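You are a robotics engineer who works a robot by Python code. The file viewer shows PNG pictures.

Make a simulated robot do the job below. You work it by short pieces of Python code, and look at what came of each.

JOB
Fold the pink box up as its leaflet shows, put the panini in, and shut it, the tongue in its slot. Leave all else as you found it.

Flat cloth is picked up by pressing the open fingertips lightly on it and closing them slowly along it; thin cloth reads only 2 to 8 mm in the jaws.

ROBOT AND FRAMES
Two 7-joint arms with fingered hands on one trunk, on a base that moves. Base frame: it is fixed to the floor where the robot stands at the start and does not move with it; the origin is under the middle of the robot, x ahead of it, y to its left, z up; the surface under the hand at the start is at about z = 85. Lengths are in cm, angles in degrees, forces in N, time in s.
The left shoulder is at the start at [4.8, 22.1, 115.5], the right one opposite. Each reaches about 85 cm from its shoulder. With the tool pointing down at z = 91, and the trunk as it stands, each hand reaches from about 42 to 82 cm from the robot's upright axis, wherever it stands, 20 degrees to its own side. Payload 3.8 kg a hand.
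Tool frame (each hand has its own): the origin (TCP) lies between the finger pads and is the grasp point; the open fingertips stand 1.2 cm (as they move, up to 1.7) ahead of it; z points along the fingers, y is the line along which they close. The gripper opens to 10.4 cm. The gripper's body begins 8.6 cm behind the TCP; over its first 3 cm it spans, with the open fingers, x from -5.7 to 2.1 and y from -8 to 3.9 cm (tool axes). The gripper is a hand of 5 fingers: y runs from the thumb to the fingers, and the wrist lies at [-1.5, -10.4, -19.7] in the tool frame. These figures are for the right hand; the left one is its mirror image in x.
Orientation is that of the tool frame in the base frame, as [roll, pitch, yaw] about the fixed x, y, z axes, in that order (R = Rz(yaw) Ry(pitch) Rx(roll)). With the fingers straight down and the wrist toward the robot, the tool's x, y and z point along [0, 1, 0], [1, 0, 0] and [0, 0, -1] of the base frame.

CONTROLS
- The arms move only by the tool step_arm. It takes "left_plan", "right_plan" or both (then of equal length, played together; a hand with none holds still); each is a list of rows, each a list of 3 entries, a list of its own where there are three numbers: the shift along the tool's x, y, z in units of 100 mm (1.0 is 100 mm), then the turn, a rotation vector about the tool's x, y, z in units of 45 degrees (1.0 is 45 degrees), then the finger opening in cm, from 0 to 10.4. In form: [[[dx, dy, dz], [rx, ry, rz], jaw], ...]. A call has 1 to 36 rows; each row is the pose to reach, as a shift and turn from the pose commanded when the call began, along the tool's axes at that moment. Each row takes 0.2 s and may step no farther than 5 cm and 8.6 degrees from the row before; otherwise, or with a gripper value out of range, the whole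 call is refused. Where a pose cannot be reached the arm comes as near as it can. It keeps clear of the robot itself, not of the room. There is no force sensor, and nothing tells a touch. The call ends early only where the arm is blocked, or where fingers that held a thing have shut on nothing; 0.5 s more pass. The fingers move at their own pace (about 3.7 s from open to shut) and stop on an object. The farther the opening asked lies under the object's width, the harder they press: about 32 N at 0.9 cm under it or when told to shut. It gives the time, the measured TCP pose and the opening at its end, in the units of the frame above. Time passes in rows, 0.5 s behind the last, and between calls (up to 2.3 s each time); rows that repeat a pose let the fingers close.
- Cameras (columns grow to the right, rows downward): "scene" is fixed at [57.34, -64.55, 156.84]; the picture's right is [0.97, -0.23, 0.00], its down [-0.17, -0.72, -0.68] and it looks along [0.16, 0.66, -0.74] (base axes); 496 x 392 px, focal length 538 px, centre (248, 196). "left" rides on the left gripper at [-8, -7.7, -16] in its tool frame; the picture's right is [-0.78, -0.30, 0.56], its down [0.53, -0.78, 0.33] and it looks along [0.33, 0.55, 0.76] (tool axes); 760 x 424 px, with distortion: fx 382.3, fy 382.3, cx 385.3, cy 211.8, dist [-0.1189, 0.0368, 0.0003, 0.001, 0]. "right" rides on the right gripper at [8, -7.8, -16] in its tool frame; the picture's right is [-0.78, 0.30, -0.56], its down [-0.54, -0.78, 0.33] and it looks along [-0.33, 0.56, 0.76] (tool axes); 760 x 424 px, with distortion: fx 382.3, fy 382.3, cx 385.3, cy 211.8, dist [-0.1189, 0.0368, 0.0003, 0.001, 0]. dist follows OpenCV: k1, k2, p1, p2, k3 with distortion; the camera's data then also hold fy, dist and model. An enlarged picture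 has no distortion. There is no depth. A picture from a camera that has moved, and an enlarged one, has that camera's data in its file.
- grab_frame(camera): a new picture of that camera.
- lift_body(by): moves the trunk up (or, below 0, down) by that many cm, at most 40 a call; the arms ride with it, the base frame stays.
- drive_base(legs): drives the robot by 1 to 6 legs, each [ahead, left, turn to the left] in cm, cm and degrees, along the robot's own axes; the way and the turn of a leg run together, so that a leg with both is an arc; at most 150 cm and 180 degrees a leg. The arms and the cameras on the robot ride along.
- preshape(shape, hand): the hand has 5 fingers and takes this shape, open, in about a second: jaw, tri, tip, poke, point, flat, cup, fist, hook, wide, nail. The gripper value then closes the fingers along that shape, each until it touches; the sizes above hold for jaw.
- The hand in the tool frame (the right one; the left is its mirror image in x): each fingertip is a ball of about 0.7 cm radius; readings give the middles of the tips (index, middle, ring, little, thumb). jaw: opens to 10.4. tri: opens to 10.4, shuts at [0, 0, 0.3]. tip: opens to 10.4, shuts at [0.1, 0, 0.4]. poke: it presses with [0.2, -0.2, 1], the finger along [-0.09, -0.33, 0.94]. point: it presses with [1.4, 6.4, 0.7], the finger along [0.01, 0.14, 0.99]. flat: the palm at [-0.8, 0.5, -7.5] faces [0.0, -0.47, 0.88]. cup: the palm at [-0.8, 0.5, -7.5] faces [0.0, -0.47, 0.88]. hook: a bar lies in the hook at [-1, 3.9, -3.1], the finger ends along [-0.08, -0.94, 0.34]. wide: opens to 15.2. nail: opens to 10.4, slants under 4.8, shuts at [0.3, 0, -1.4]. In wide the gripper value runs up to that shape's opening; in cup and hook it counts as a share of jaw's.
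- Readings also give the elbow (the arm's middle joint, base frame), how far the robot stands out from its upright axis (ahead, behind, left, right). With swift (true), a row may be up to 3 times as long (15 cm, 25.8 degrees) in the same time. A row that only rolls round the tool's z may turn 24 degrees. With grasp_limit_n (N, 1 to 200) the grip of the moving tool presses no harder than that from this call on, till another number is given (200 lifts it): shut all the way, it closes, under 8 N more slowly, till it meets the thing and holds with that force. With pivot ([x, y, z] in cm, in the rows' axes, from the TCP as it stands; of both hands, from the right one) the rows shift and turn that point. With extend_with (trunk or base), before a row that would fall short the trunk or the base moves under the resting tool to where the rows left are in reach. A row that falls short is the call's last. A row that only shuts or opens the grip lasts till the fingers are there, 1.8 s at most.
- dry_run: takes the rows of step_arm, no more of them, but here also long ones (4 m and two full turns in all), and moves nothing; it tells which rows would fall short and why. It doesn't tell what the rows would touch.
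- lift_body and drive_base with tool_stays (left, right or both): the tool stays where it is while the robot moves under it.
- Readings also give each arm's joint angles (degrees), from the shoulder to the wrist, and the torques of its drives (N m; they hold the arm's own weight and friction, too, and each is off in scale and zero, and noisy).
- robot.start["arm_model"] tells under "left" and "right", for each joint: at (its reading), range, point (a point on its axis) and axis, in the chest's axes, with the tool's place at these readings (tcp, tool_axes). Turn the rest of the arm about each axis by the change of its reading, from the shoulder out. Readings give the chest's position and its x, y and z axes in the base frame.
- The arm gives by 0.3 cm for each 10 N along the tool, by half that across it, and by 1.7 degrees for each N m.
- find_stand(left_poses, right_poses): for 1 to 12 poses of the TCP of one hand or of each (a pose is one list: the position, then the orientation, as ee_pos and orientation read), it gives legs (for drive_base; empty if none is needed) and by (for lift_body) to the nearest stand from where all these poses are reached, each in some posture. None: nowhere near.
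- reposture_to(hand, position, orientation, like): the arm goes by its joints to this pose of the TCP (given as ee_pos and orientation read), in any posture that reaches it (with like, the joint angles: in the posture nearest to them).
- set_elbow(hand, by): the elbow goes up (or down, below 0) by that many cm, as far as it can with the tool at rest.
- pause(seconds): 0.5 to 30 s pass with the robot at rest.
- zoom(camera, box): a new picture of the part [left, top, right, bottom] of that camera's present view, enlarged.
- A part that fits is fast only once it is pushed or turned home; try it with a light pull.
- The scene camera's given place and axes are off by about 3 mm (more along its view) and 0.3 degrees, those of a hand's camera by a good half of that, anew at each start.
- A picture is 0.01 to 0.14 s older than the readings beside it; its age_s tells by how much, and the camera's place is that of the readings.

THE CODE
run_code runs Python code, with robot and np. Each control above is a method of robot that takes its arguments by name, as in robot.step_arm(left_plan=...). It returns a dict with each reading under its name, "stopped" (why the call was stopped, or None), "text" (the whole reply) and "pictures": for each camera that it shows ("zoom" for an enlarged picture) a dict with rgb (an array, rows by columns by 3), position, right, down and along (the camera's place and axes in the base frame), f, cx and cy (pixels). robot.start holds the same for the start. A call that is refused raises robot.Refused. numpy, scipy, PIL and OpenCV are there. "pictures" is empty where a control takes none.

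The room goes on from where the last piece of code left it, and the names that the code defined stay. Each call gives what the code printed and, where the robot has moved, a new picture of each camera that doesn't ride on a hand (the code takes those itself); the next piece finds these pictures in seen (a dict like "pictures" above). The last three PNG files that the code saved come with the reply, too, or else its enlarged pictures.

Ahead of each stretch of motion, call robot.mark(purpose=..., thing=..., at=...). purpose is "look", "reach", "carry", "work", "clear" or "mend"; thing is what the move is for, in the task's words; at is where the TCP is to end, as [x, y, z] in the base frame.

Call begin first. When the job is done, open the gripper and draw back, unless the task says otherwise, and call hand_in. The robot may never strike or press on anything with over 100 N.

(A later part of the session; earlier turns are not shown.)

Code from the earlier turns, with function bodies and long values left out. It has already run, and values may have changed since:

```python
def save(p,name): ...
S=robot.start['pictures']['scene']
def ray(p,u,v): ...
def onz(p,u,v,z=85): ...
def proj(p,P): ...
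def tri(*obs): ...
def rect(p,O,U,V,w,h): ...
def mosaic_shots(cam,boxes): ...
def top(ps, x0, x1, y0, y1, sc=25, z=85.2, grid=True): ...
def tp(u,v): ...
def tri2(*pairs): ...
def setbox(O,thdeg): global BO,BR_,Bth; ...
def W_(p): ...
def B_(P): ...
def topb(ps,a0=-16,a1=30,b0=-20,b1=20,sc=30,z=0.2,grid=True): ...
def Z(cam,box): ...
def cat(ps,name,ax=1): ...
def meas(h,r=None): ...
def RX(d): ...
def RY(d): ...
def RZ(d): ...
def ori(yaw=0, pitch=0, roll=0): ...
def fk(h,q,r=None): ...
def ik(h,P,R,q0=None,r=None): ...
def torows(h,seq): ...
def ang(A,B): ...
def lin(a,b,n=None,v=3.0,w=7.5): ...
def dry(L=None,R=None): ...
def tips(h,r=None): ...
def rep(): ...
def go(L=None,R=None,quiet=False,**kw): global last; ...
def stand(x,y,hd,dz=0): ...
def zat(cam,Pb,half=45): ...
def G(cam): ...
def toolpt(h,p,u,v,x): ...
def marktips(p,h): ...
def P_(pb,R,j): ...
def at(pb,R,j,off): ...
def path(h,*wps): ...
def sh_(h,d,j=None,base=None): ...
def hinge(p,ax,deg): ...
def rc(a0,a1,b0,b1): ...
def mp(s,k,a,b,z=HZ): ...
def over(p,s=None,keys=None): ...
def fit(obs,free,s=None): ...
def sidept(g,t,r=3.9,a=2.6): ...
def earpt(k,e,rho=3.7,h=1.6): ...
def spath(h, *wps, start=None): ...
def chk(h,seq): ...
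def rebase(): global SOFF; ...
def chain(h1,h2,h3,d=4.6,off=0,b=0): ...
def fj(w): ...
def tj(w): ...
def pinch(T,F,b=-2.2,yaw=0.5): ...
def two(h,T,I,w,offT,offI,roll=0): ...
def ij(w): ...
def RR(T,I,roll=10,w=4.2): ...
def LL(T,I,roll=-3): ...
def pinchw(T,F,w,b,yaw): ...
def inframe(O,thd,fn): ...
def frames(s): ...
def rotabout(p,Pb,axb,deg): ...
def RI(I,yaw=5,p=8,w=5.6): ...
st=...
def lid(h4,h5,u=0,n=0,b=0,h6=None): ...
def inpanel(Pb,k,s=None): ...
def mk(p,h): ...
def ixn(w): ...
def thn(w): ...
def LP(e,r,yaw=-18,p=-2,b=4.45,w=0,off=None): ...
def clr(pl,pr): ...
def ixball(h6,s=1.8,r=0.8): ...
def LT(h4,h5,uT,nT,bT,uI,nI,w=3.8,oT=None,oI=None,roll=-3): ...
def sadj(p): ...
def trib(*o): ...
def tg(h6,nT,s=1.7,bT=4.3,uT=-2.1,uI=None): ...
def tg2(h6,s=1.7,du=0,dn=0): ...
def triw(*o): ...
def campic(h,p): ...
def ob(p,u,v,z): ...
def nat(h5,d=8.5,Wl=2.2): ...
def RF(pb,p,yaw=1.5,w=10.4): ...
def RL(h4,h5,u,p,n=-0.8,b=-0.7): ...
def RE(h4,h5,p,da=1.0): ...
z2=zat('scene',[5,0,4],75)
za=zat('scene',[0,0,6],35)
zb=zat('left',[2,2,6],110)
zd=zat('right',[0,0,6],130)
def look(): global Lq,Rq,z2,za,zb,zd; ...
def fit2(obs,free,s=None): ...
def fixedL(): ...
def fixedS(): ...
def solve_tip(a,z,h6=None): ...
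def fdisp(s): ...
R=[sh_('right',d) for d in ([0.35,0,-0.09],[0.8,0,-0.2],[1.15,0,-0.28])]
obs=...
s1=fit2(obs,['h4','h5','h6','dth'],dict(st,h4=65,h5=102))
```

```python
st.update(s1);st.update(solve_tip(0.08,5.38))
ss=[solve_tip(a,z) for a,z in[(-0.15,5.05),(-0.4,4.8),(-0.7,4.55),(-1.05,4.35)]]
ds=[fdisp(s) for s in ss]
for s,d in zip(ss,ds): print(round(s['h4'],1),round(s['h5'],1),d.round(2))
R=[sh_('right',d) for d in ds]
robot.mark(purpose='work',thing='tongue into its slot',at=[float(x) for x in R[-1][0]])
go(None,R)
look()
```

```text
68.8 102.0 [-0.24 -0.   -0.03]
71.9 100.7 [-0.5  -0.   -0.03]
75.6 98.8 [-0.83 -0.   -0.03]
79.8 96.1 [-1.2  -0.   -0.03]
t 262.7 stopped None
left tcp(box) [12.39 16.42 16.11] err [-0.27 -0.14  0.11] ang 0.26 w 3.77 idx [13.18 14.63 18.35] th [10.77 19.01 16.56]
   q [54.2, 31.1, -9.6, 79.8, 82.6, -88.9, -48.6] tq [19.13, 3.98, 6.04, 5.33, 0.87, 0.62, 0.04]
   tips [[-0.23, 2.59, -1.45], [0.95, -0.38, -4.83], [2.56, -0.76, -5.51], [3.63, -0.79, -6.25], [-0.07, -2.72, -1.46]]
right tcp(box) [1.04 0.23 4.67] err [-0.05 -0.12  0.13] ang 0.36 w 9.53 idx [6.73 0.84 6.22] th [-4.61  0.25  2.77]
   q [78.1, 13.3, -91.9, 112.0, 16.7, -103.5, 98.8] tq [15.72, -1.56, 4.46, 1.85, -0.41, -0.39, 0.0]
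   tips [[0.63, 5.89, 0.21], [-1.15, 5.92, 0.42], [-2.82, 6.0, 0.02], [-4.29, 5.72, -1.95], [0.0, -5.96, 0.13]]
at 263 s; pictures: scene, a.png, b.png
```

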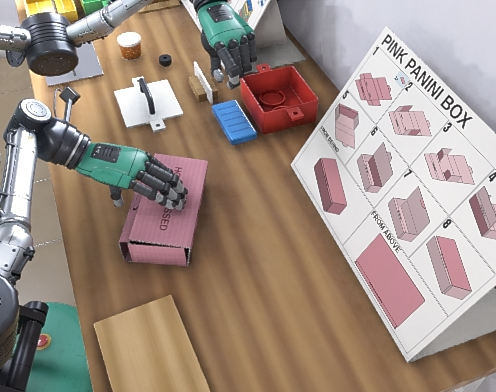

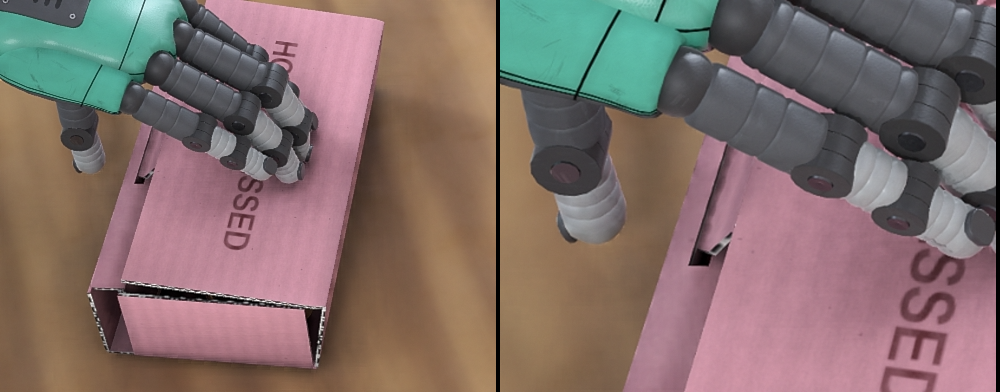

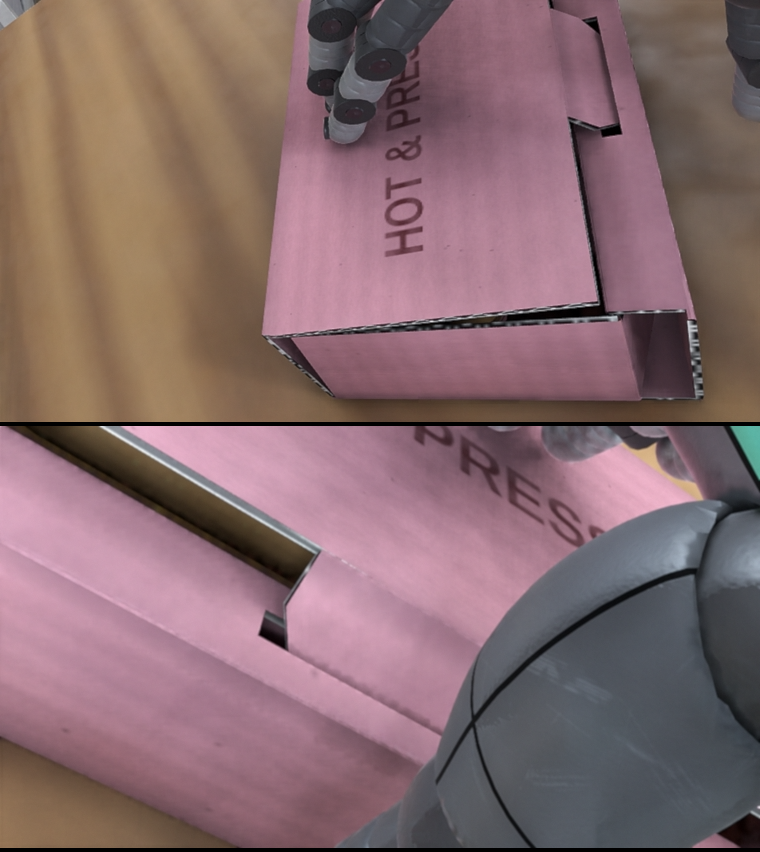

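```python
R=[sh_('right',d) for d in ([-0.3,0.03,-0.04],[-0.65,0.06,-0.12],[-0.95,0.1,-0.25],[-1.15,0.1,-0.42])]
go(None,R)
look()
```

```text
t 266.5 stopped None
left tcp(box) [12.38 16.39 16.12] err [-0.28 -0.16  0.12] ang 0.26 w 3.77 idx [13.18 14.6  18.36] th [10.77 18.99 16.57]
   q [54.2, 31.1, -9.6, 79.8, 82.6, -88.9, -48.6] tq [19.16, 4.18, 6.35, 5.76, 0.91, 0.64, 0.03]
   tips [[-0.23, 2.59, -1.45], [0.95, -0.38, -4.83], [2.56, -0.76, -5.51], [3.63, -0.79, -6.25], [-0.07, -2.72, -1.46]]
right tcp(box) [-0.02  0.42  4.34] err [ 0.05 -0.04  0.22] ang 0.67 w 9.6 idx [5.77 1.   5.99] th [-5.66  0.46  2.41]
   q [77.4, 12.5, -92.7, 112.7, 15.6, -105.1, 99.8] tq [14.06, -2.25, 3.46, 2.34, 0.12, 0.14, -0.02]
   tips [[0.62, 6.01, 0.18], [-1.17, 6.25, 0.36], [-2.82, 6.0, 0.02], [-4.29, 5.72, -1.95], [0.0, -5.96, 0.13]]
at 267 s; pictures: scene, a.png, b.png
```

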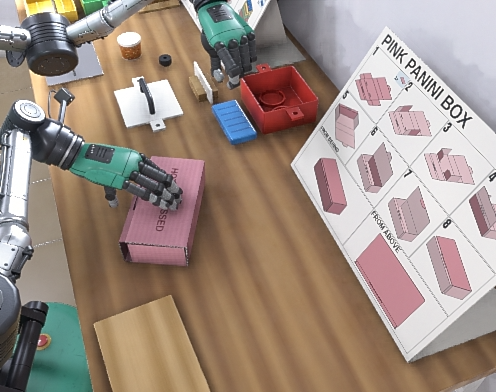

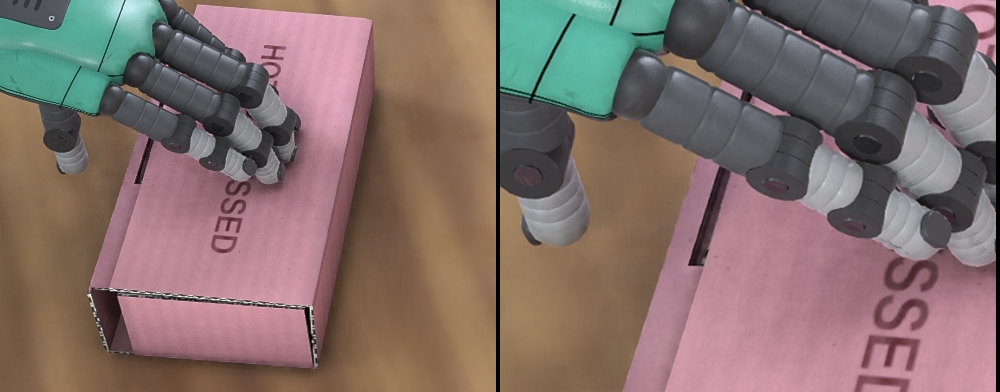

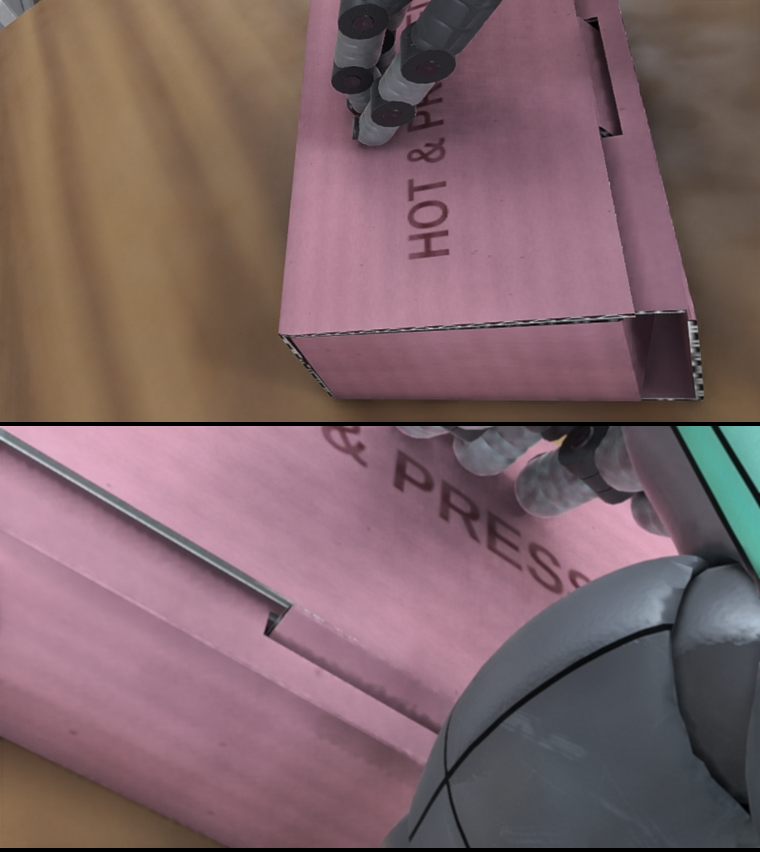

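```python
obs=fixedL()[:2]+fixedL()[3:5]+fixedS()+[(zb,(599,127),'h5',23.65,2.72),(zb,(634,315),'h5',23.65,9.72),(zb,(283,335),'h4',14.1,9.62),(zb,(596,17),'h2',-6.65,-2.88,-.1),
(z2,(312,307),'h4',14.1,-9.62),(z2,(108,291),'h5',23.65,-9.72),(za,(189,265),'h2',-6.65,-2.88,-.1),
(zd,(263,207),'h2',-6.65,2.88,-.1),(zd,(289,180),'h5',23.65,2.72)]
s1=fit2(obs,['h4','h5'],dict(st,h4=87,h5=93,h6=70))
def close():
    global c1,c2,c3,c4
    c1=zat('left',[-0.5,9.6,4.6],32);c2=zat('right',[-0.5,2.6,5],45);c3=zat('scene',[-0.2,-9.6,4],22);c4=zat('left',[-0.5,2,5],32)
    cat([cat([c1,c4],None),cat([c2,c3],None)],'c.png',0)
close()
```

```text
{'h4': 86.56, 'h5': 92.85} [ 0.03 -0.16 -0.23 -0.06 -0.17  0.17 -0.17  0.02 -0.16] [ 0.16 -0.04  0.18  0.05 -0.14  0.03 -0.05 -0.06 -0.09  0.03 -0.04  0.13
  0.07  0.03 -0.01 -0.05  0.02  0.03  0.04  0.   -0.17 -0.12 -0.08  0.06
 -0.07 -0.09  0.02 -0.08  0.11  0.03  0.01 -0.02 -0.    0.01]
tip [-1.06 -0.    3.48] H6 [-0.29 -0.    5.54] slot [-0.23 -0.    5.17] [-0.7  -0.    5.17]
finger [5.77 1.   5.99] [-6.05  0.98 -0.51]
finger [ 6.04 -0.79  5.88] [-6.32 -0.81 -0.41]
at 267 s; pictures: c.png
```

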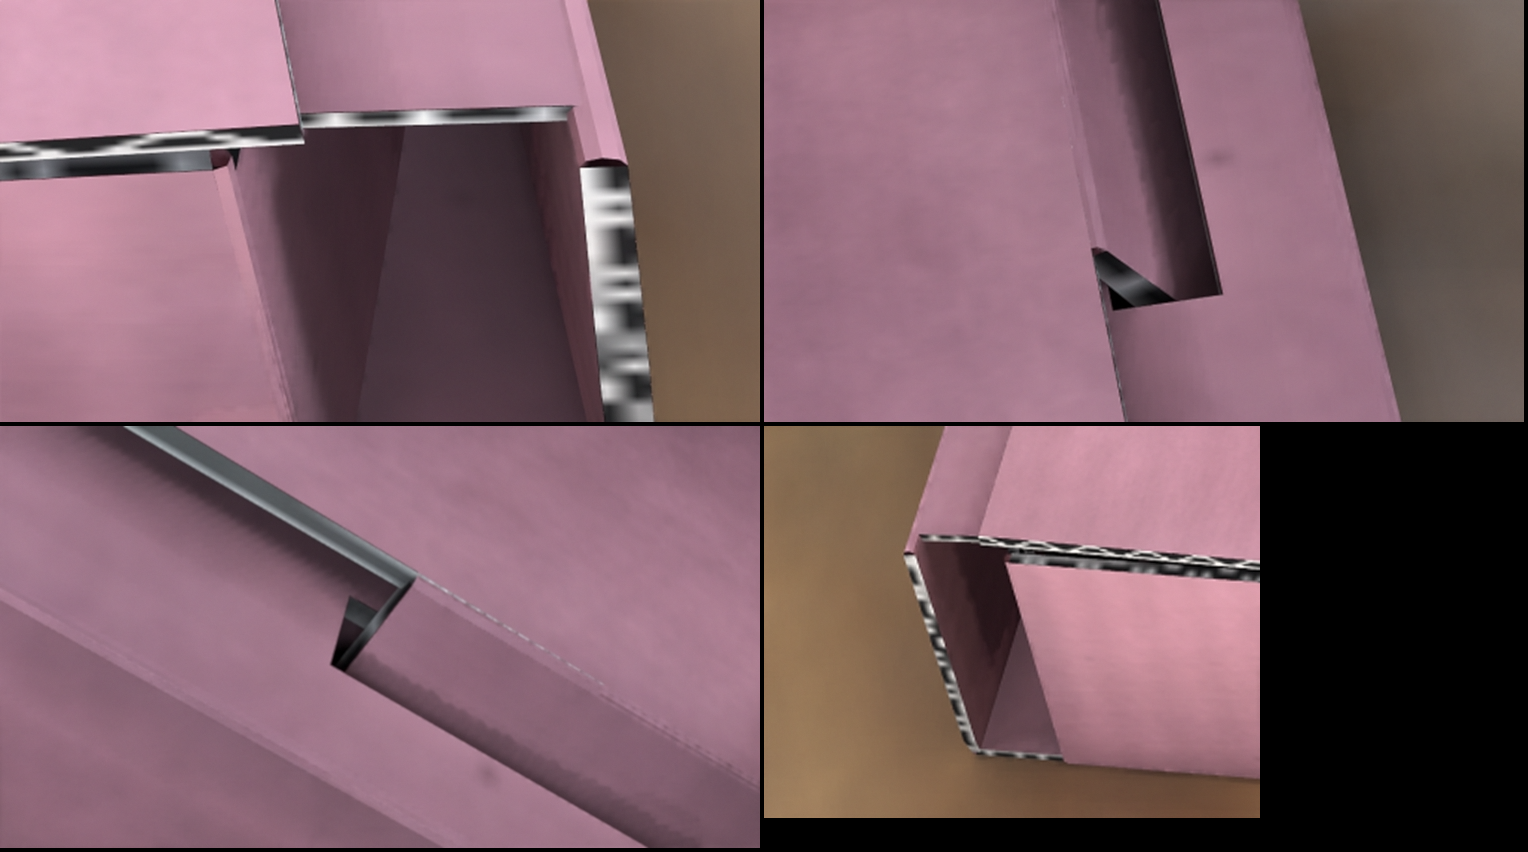

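```python
st.update(s1)
R=[sh_('right',d) for d in ([-0.35,0,-0.15],[-0.65,0,-0.35])]
go(None,R)
look();close()
```

```text
t 267.5 stopped None
left tcp(box) [12.38 16.38 16.12] err [-0.28 -0.17  0.12] ang 0.26 w 3.77 idx [13.17 14.59 18.36] th [10.76 18.98 16.57]
   q [54.2, 31.1, -9.6, 79.8, 82.6, -88.9, -48.6] tq [19.01, 4.14, 6.5, 5.9, 0.97, 0.61, 0.04]
   tips [[-0.23, 2.59, -1.45], [0.95, -0.38, -4.83], [2.56, -0.76, -5.51], [3.63, -0.79, -6.25], [-0.07, -2.72, -1.46]]
right tcp(box) [-0.55  0.45  4.08] err [ 0.17 -0.01  0.31] ang 1.26 w 9.47 idx [4.98 0.95 5.77] th [-6.17  0.5   2.09]
   q [77.0, 12.1, -93.2, 113.3, 14.6, -106.1, 100.4] tq [9.92, -1.91, 1.75, 2.68, 1.12, 0.53, 0.0]
   tips [[0.55, 5.78, 0.12], [-1.14, 6.3, 0.34], [-2.82, 6.0, 0.02], [-4.29, 5.72, -1.95], [0.0, -5.96, 0.13]]
at 269 s; pictures: scene, a.png, b.png, c.png
```

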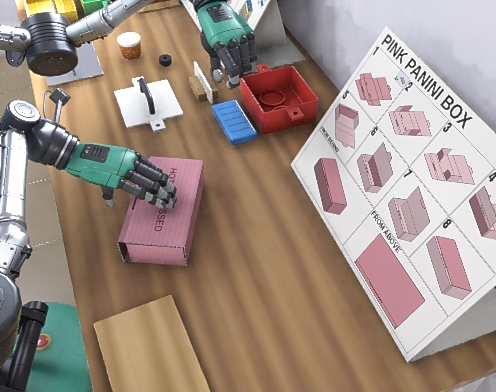

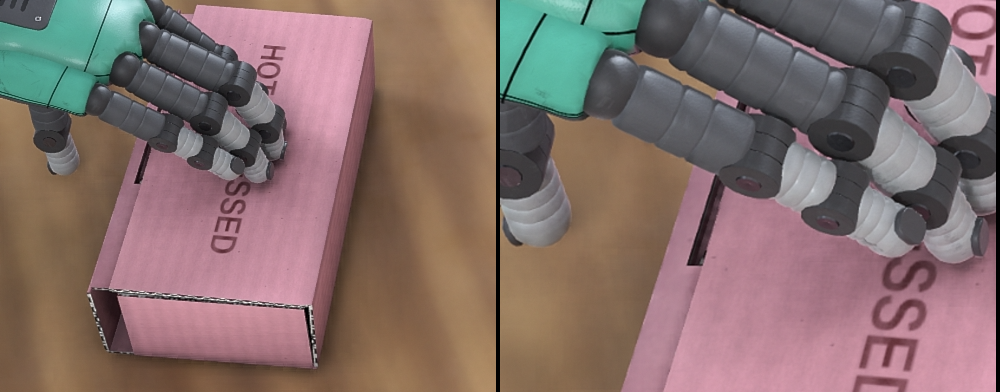

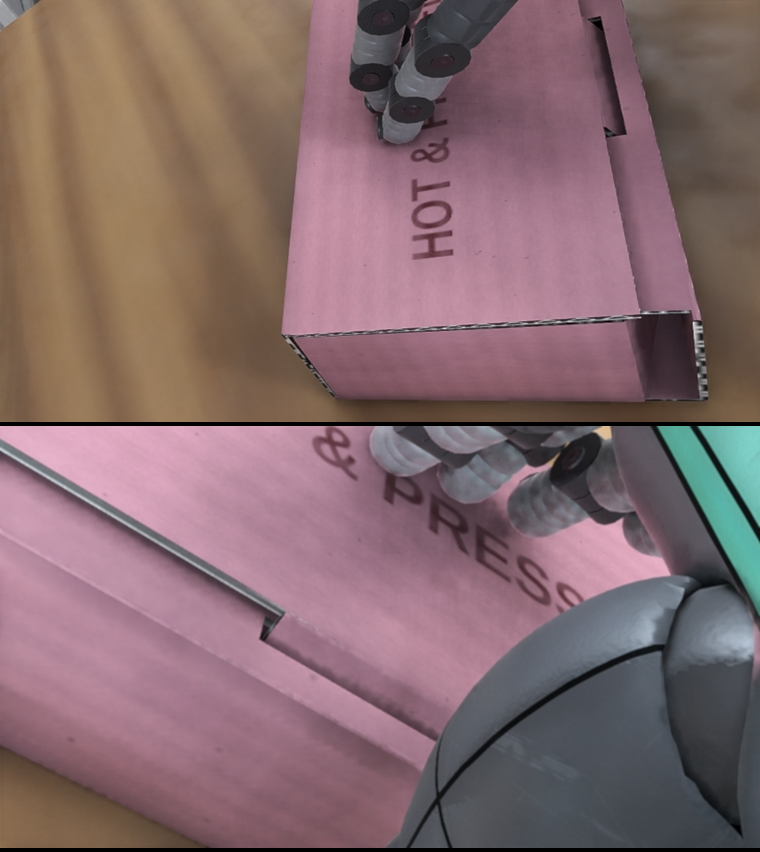

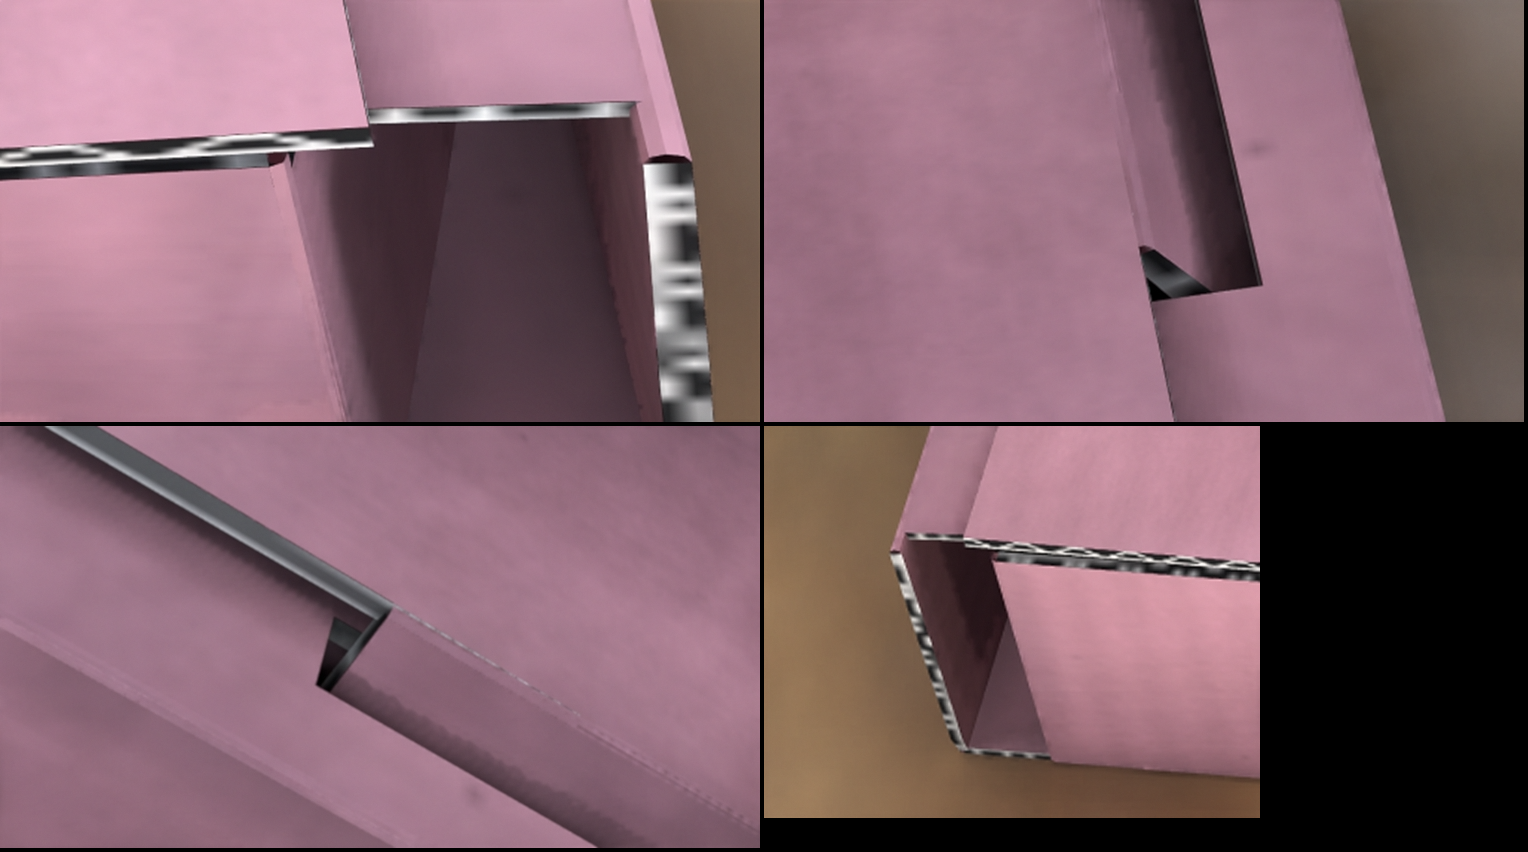

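```python
R=[sh_('right',d) for d in ([0,0,0.45],[0,0,1.0])]
robot.mark(purpose='clear',thing='lid of the pink box',at=[float(x) for x in R[-1][0]])
go(None,R)
last=robot.pause(seconds=3);rep()
look();close()
```

```text
t 270.2 stopped None
left tcp(box) [12.38 16.4  16.14] err [-0.28 -0.15  0.14] ang 0.26 w 3.77 idx [13.17 14.61 18.38] th [10.77 19.   16.59]
   q [54.2, 31.1, -9.6, 79.8, 82.6, -88.9, -48.5] tq [19.35, 4.27, 6.28, 5.7, 0.9, 0.64, 0.05]
   tips [[-0.23, 2.59, -1.45], [0.95, -0.38, -4.83], [2.56, -0.76, -5.51], [3.63, -0.79, -6.25], [-0.07, -2.72, -1.46]]
right tcp(box) [-0.69  0.49  4.92] err [0.03 0.04 0.15] ang 0.55 w 9.31 idx [4.11 1.04 5.77] th [-6.34  0.52  3.  ]
   q [77.3, 12.1, -92.0, 113.9, 15.8, -106.8, 99.7] tq [14.36, -1.45, 4.47, 1.96, -0.07, 0.02, -0.07]
   tips [[0.57, 4.83, 0.63], [-1.19, 5.01, 0.42], [-2.82, 6.0, 0.02], [-4.29, 5.72, -1.95], [0.0, -5.96, 0.13]]
t 273.3 stopped None
left tcp(box) [12.39 16.41 16.12] err [-0.27 -0.15  0.12] ang 0.26 w 3.77 idx [13.18 14.62 18.36] th [10.78 19.   16.57]
   q [54.2, 31.1, -9.6, 79.8, 82.6, -88.9, -48.6] tq [19.18, 4.57, 6.33, 5.53, 0.92, 0.67, 0.04]
   tips [[-0.23, 2.59, -1.45], [0.95, -0.38, -4.83], [2.56, -0.76, -5.51], [3.63, -0.79, -6.25], [-0.07, -2.72, -1.46]]
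right tcp(box) [-0.7   0.53  4.82] err [0.01 0.07 0.05] ang 0.32 w 9.52 idx [4.92 1.1  6.31] th [-6.36  0.55  2.94]
   q [77.2, 12.2, -91.8, 113.8, 16.2, -106.6, 99.5] tq [17.05, -1.48, 5.12, 2.18, -0.71, -0.16, 0.02]
   tips [[0.59, 5.81, 0.23], [-1.07, 5.87, 0.45], [-2.82, 6.0, 0.02], [-4.29, 5.72, -1.95], [0.0, -5.96, 0.13]]
at 275 s; pictures: scene, a.png, b.png, c.png
```

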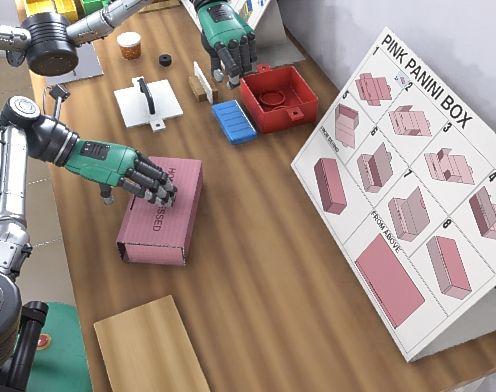

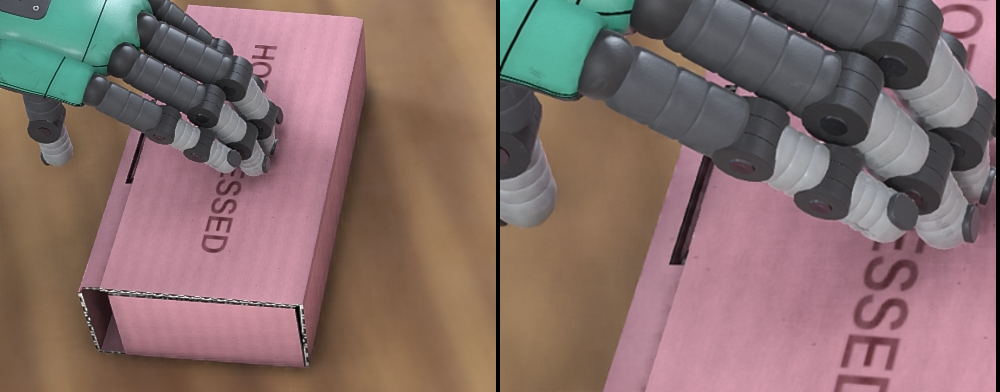

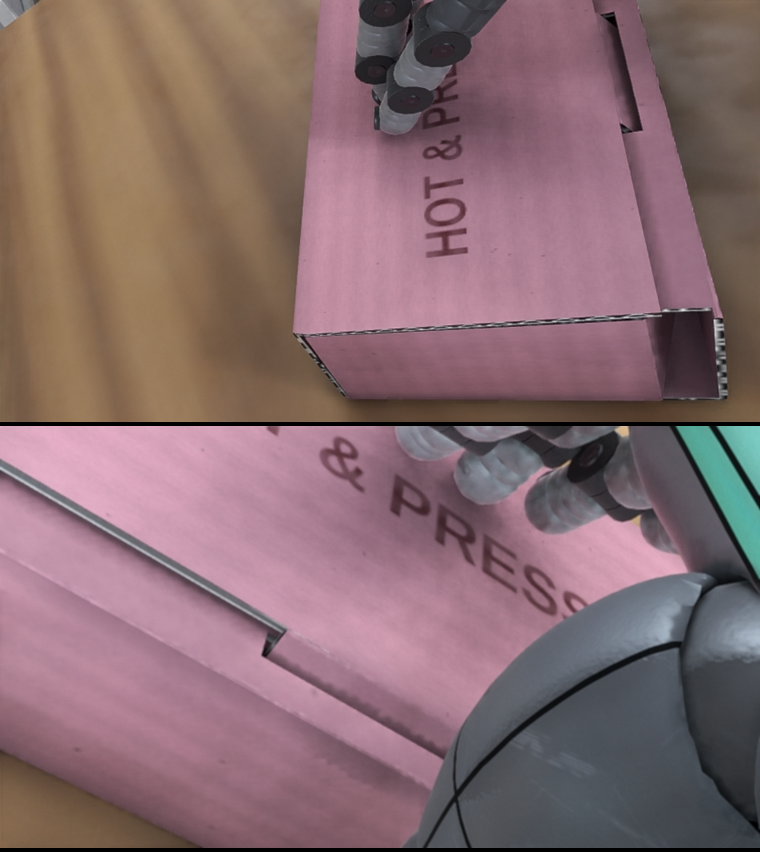

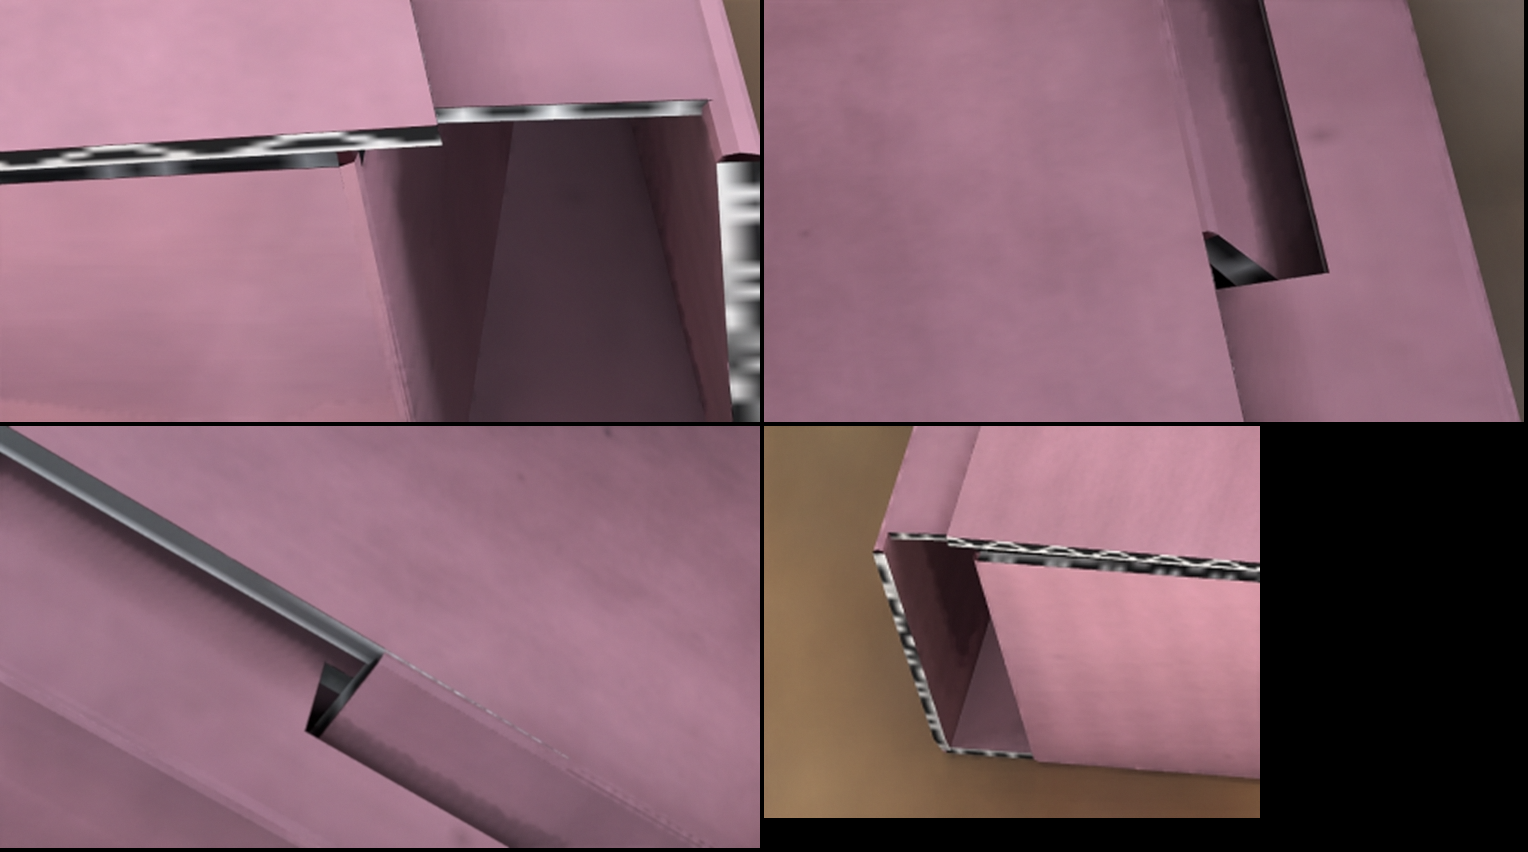

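```python
R=spath('right',(sh_('right',[0.3,-0.3,3.0]),2),(P_([1,-14,16],ori(18,14),10.4),8));chk('right',R)
L=path('left',(sh_('left',[0,0,0],10.4),10))
t=dry(L,R);print(t);assert 'every row' in t
robot.mark(purpose='clear',thing='pink box',at=[float(x) for x in R[-1][0]])
go(L,R)
ca=zat('left',[-0.9,2,5],32)
last=robot.pause(seconds=15)
cb=zat('left',[-0.9,2,5],32);cc=zat('left',[-0.9,9.6,4.6],32)
Lq=G('left');Rq=G('right');Sq=G('scene');zb=Z('left',[530,40,760,305])
cat([S,Sq],'a.png');cat([Lq,Rq],'b.png',0);cat([cat([ca,cb],None),cat([cc,zb],None)],'c.png',0)
```

```text
right 10 max step 3.02 max turn 2.3
every row is in reach
left fingertips at the last pose, as now bent (base frame): [[71.6, 8.0, 103.3], [71.9, 12.1, 105.4], [73.4, 12.9, 106.0], [74.4, 13.5, 106.6], [70.6, 12.9, 101.5]]
right fingertips at the last pose, as now bent (base frame): [[56.1, -14.5, 102.2], [56.2, -16.3, 102.1], [56.2, -18.0, 102.5], [55.4, -19.4, 104.3], [44.6, -14.9, 99.5]]
t 279.7 stopped None
left tcp(box) [12.39 16.43 16.09] err [-0.27 -0.13  0.09] ang 0.26 w 9.52 idx [15.   11.95 17.52] th [ 9.56 21.13 13.88]
   q [54.2, 31.1, -9.6, 79.8, 82.6, -89.0, -48.5] tq [19.03, 4.91, 6.16, 5.82, 0.92, 0.62, 0.02]
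   tips [[-0.03, 5.36, 0.41], [0.95, -0.38, -4.83], [2.56, -0.76, -5.51], [3.63, -0.79, -6.25], [-0.04, -5.91, 0.22]]
right tcp(box) [  0.87 -13.91  16.25] err [-0.13  0.09  0.25] ang 0.35 w 9.52 idx [  6.11 -11.62  17.44] th [ -4.61 -15.65  14.67]
   q [83.2, 52.9, -71.3, 140.1, 41.0, -85.7, 72.0] tq [15.33, -0.1, 4.66, 0.53, -0.72, 0.3, 0.06]
   tips [[0.59, 5.81, 0.23], [-1.07, 5.87, 0.45], [-2.82, 6.0, 0.02], [-4.29, 5.72, -1.95], [0.0, -5.96, 0.13]]
at 296 s; pictures: scene, a.png, b.png, c.png
```

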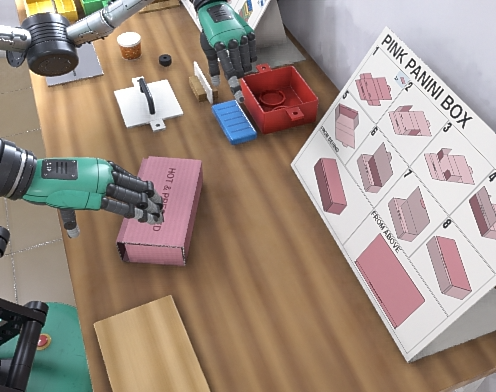

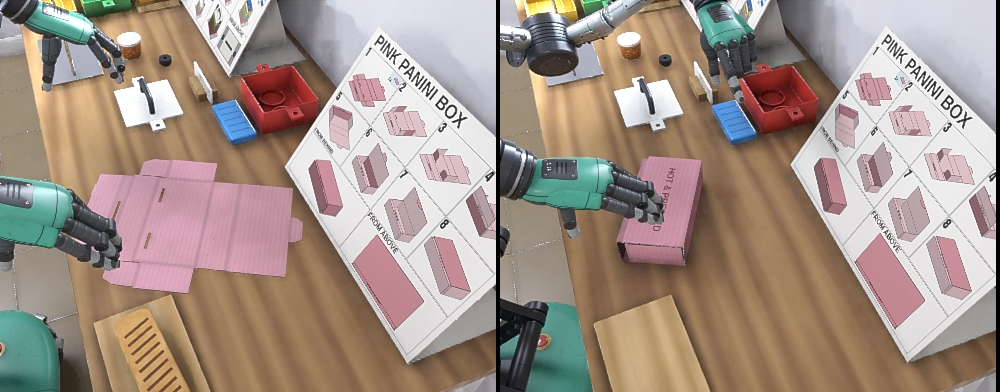

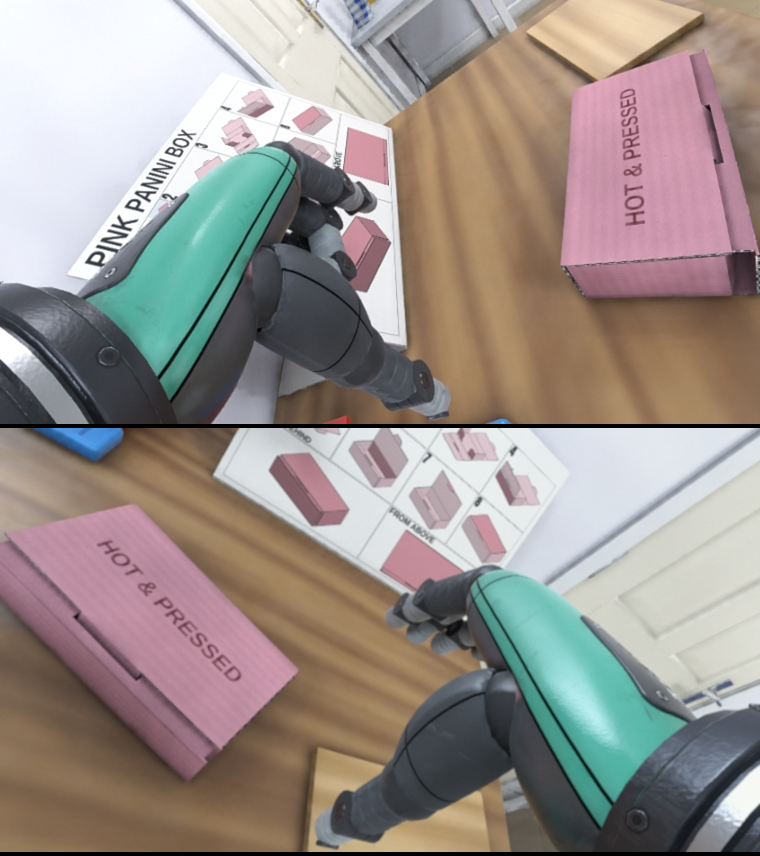

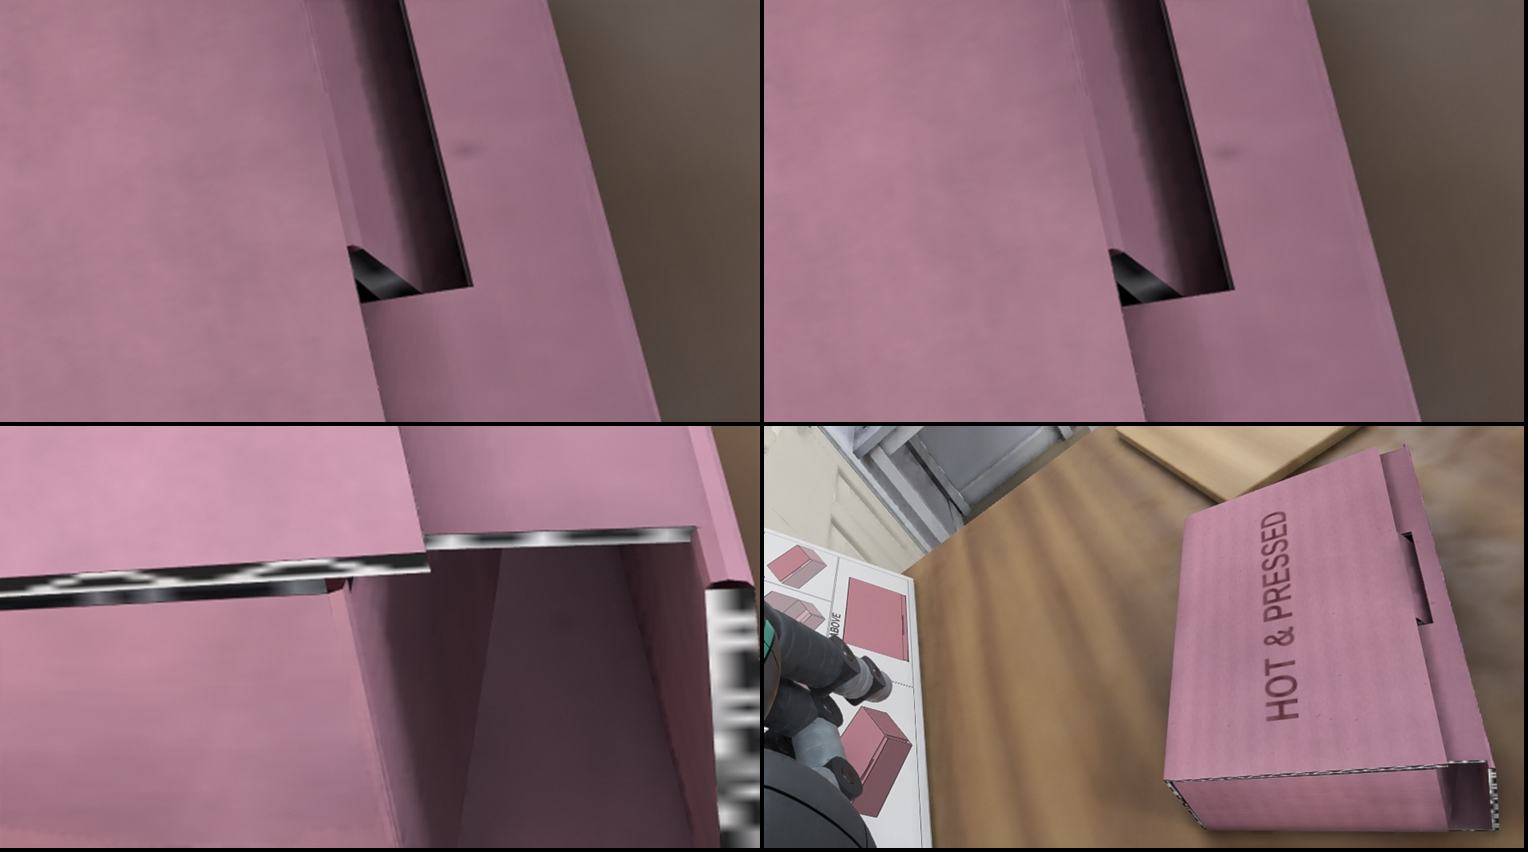

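Request:
hand_in()

```text
Handed in.
```

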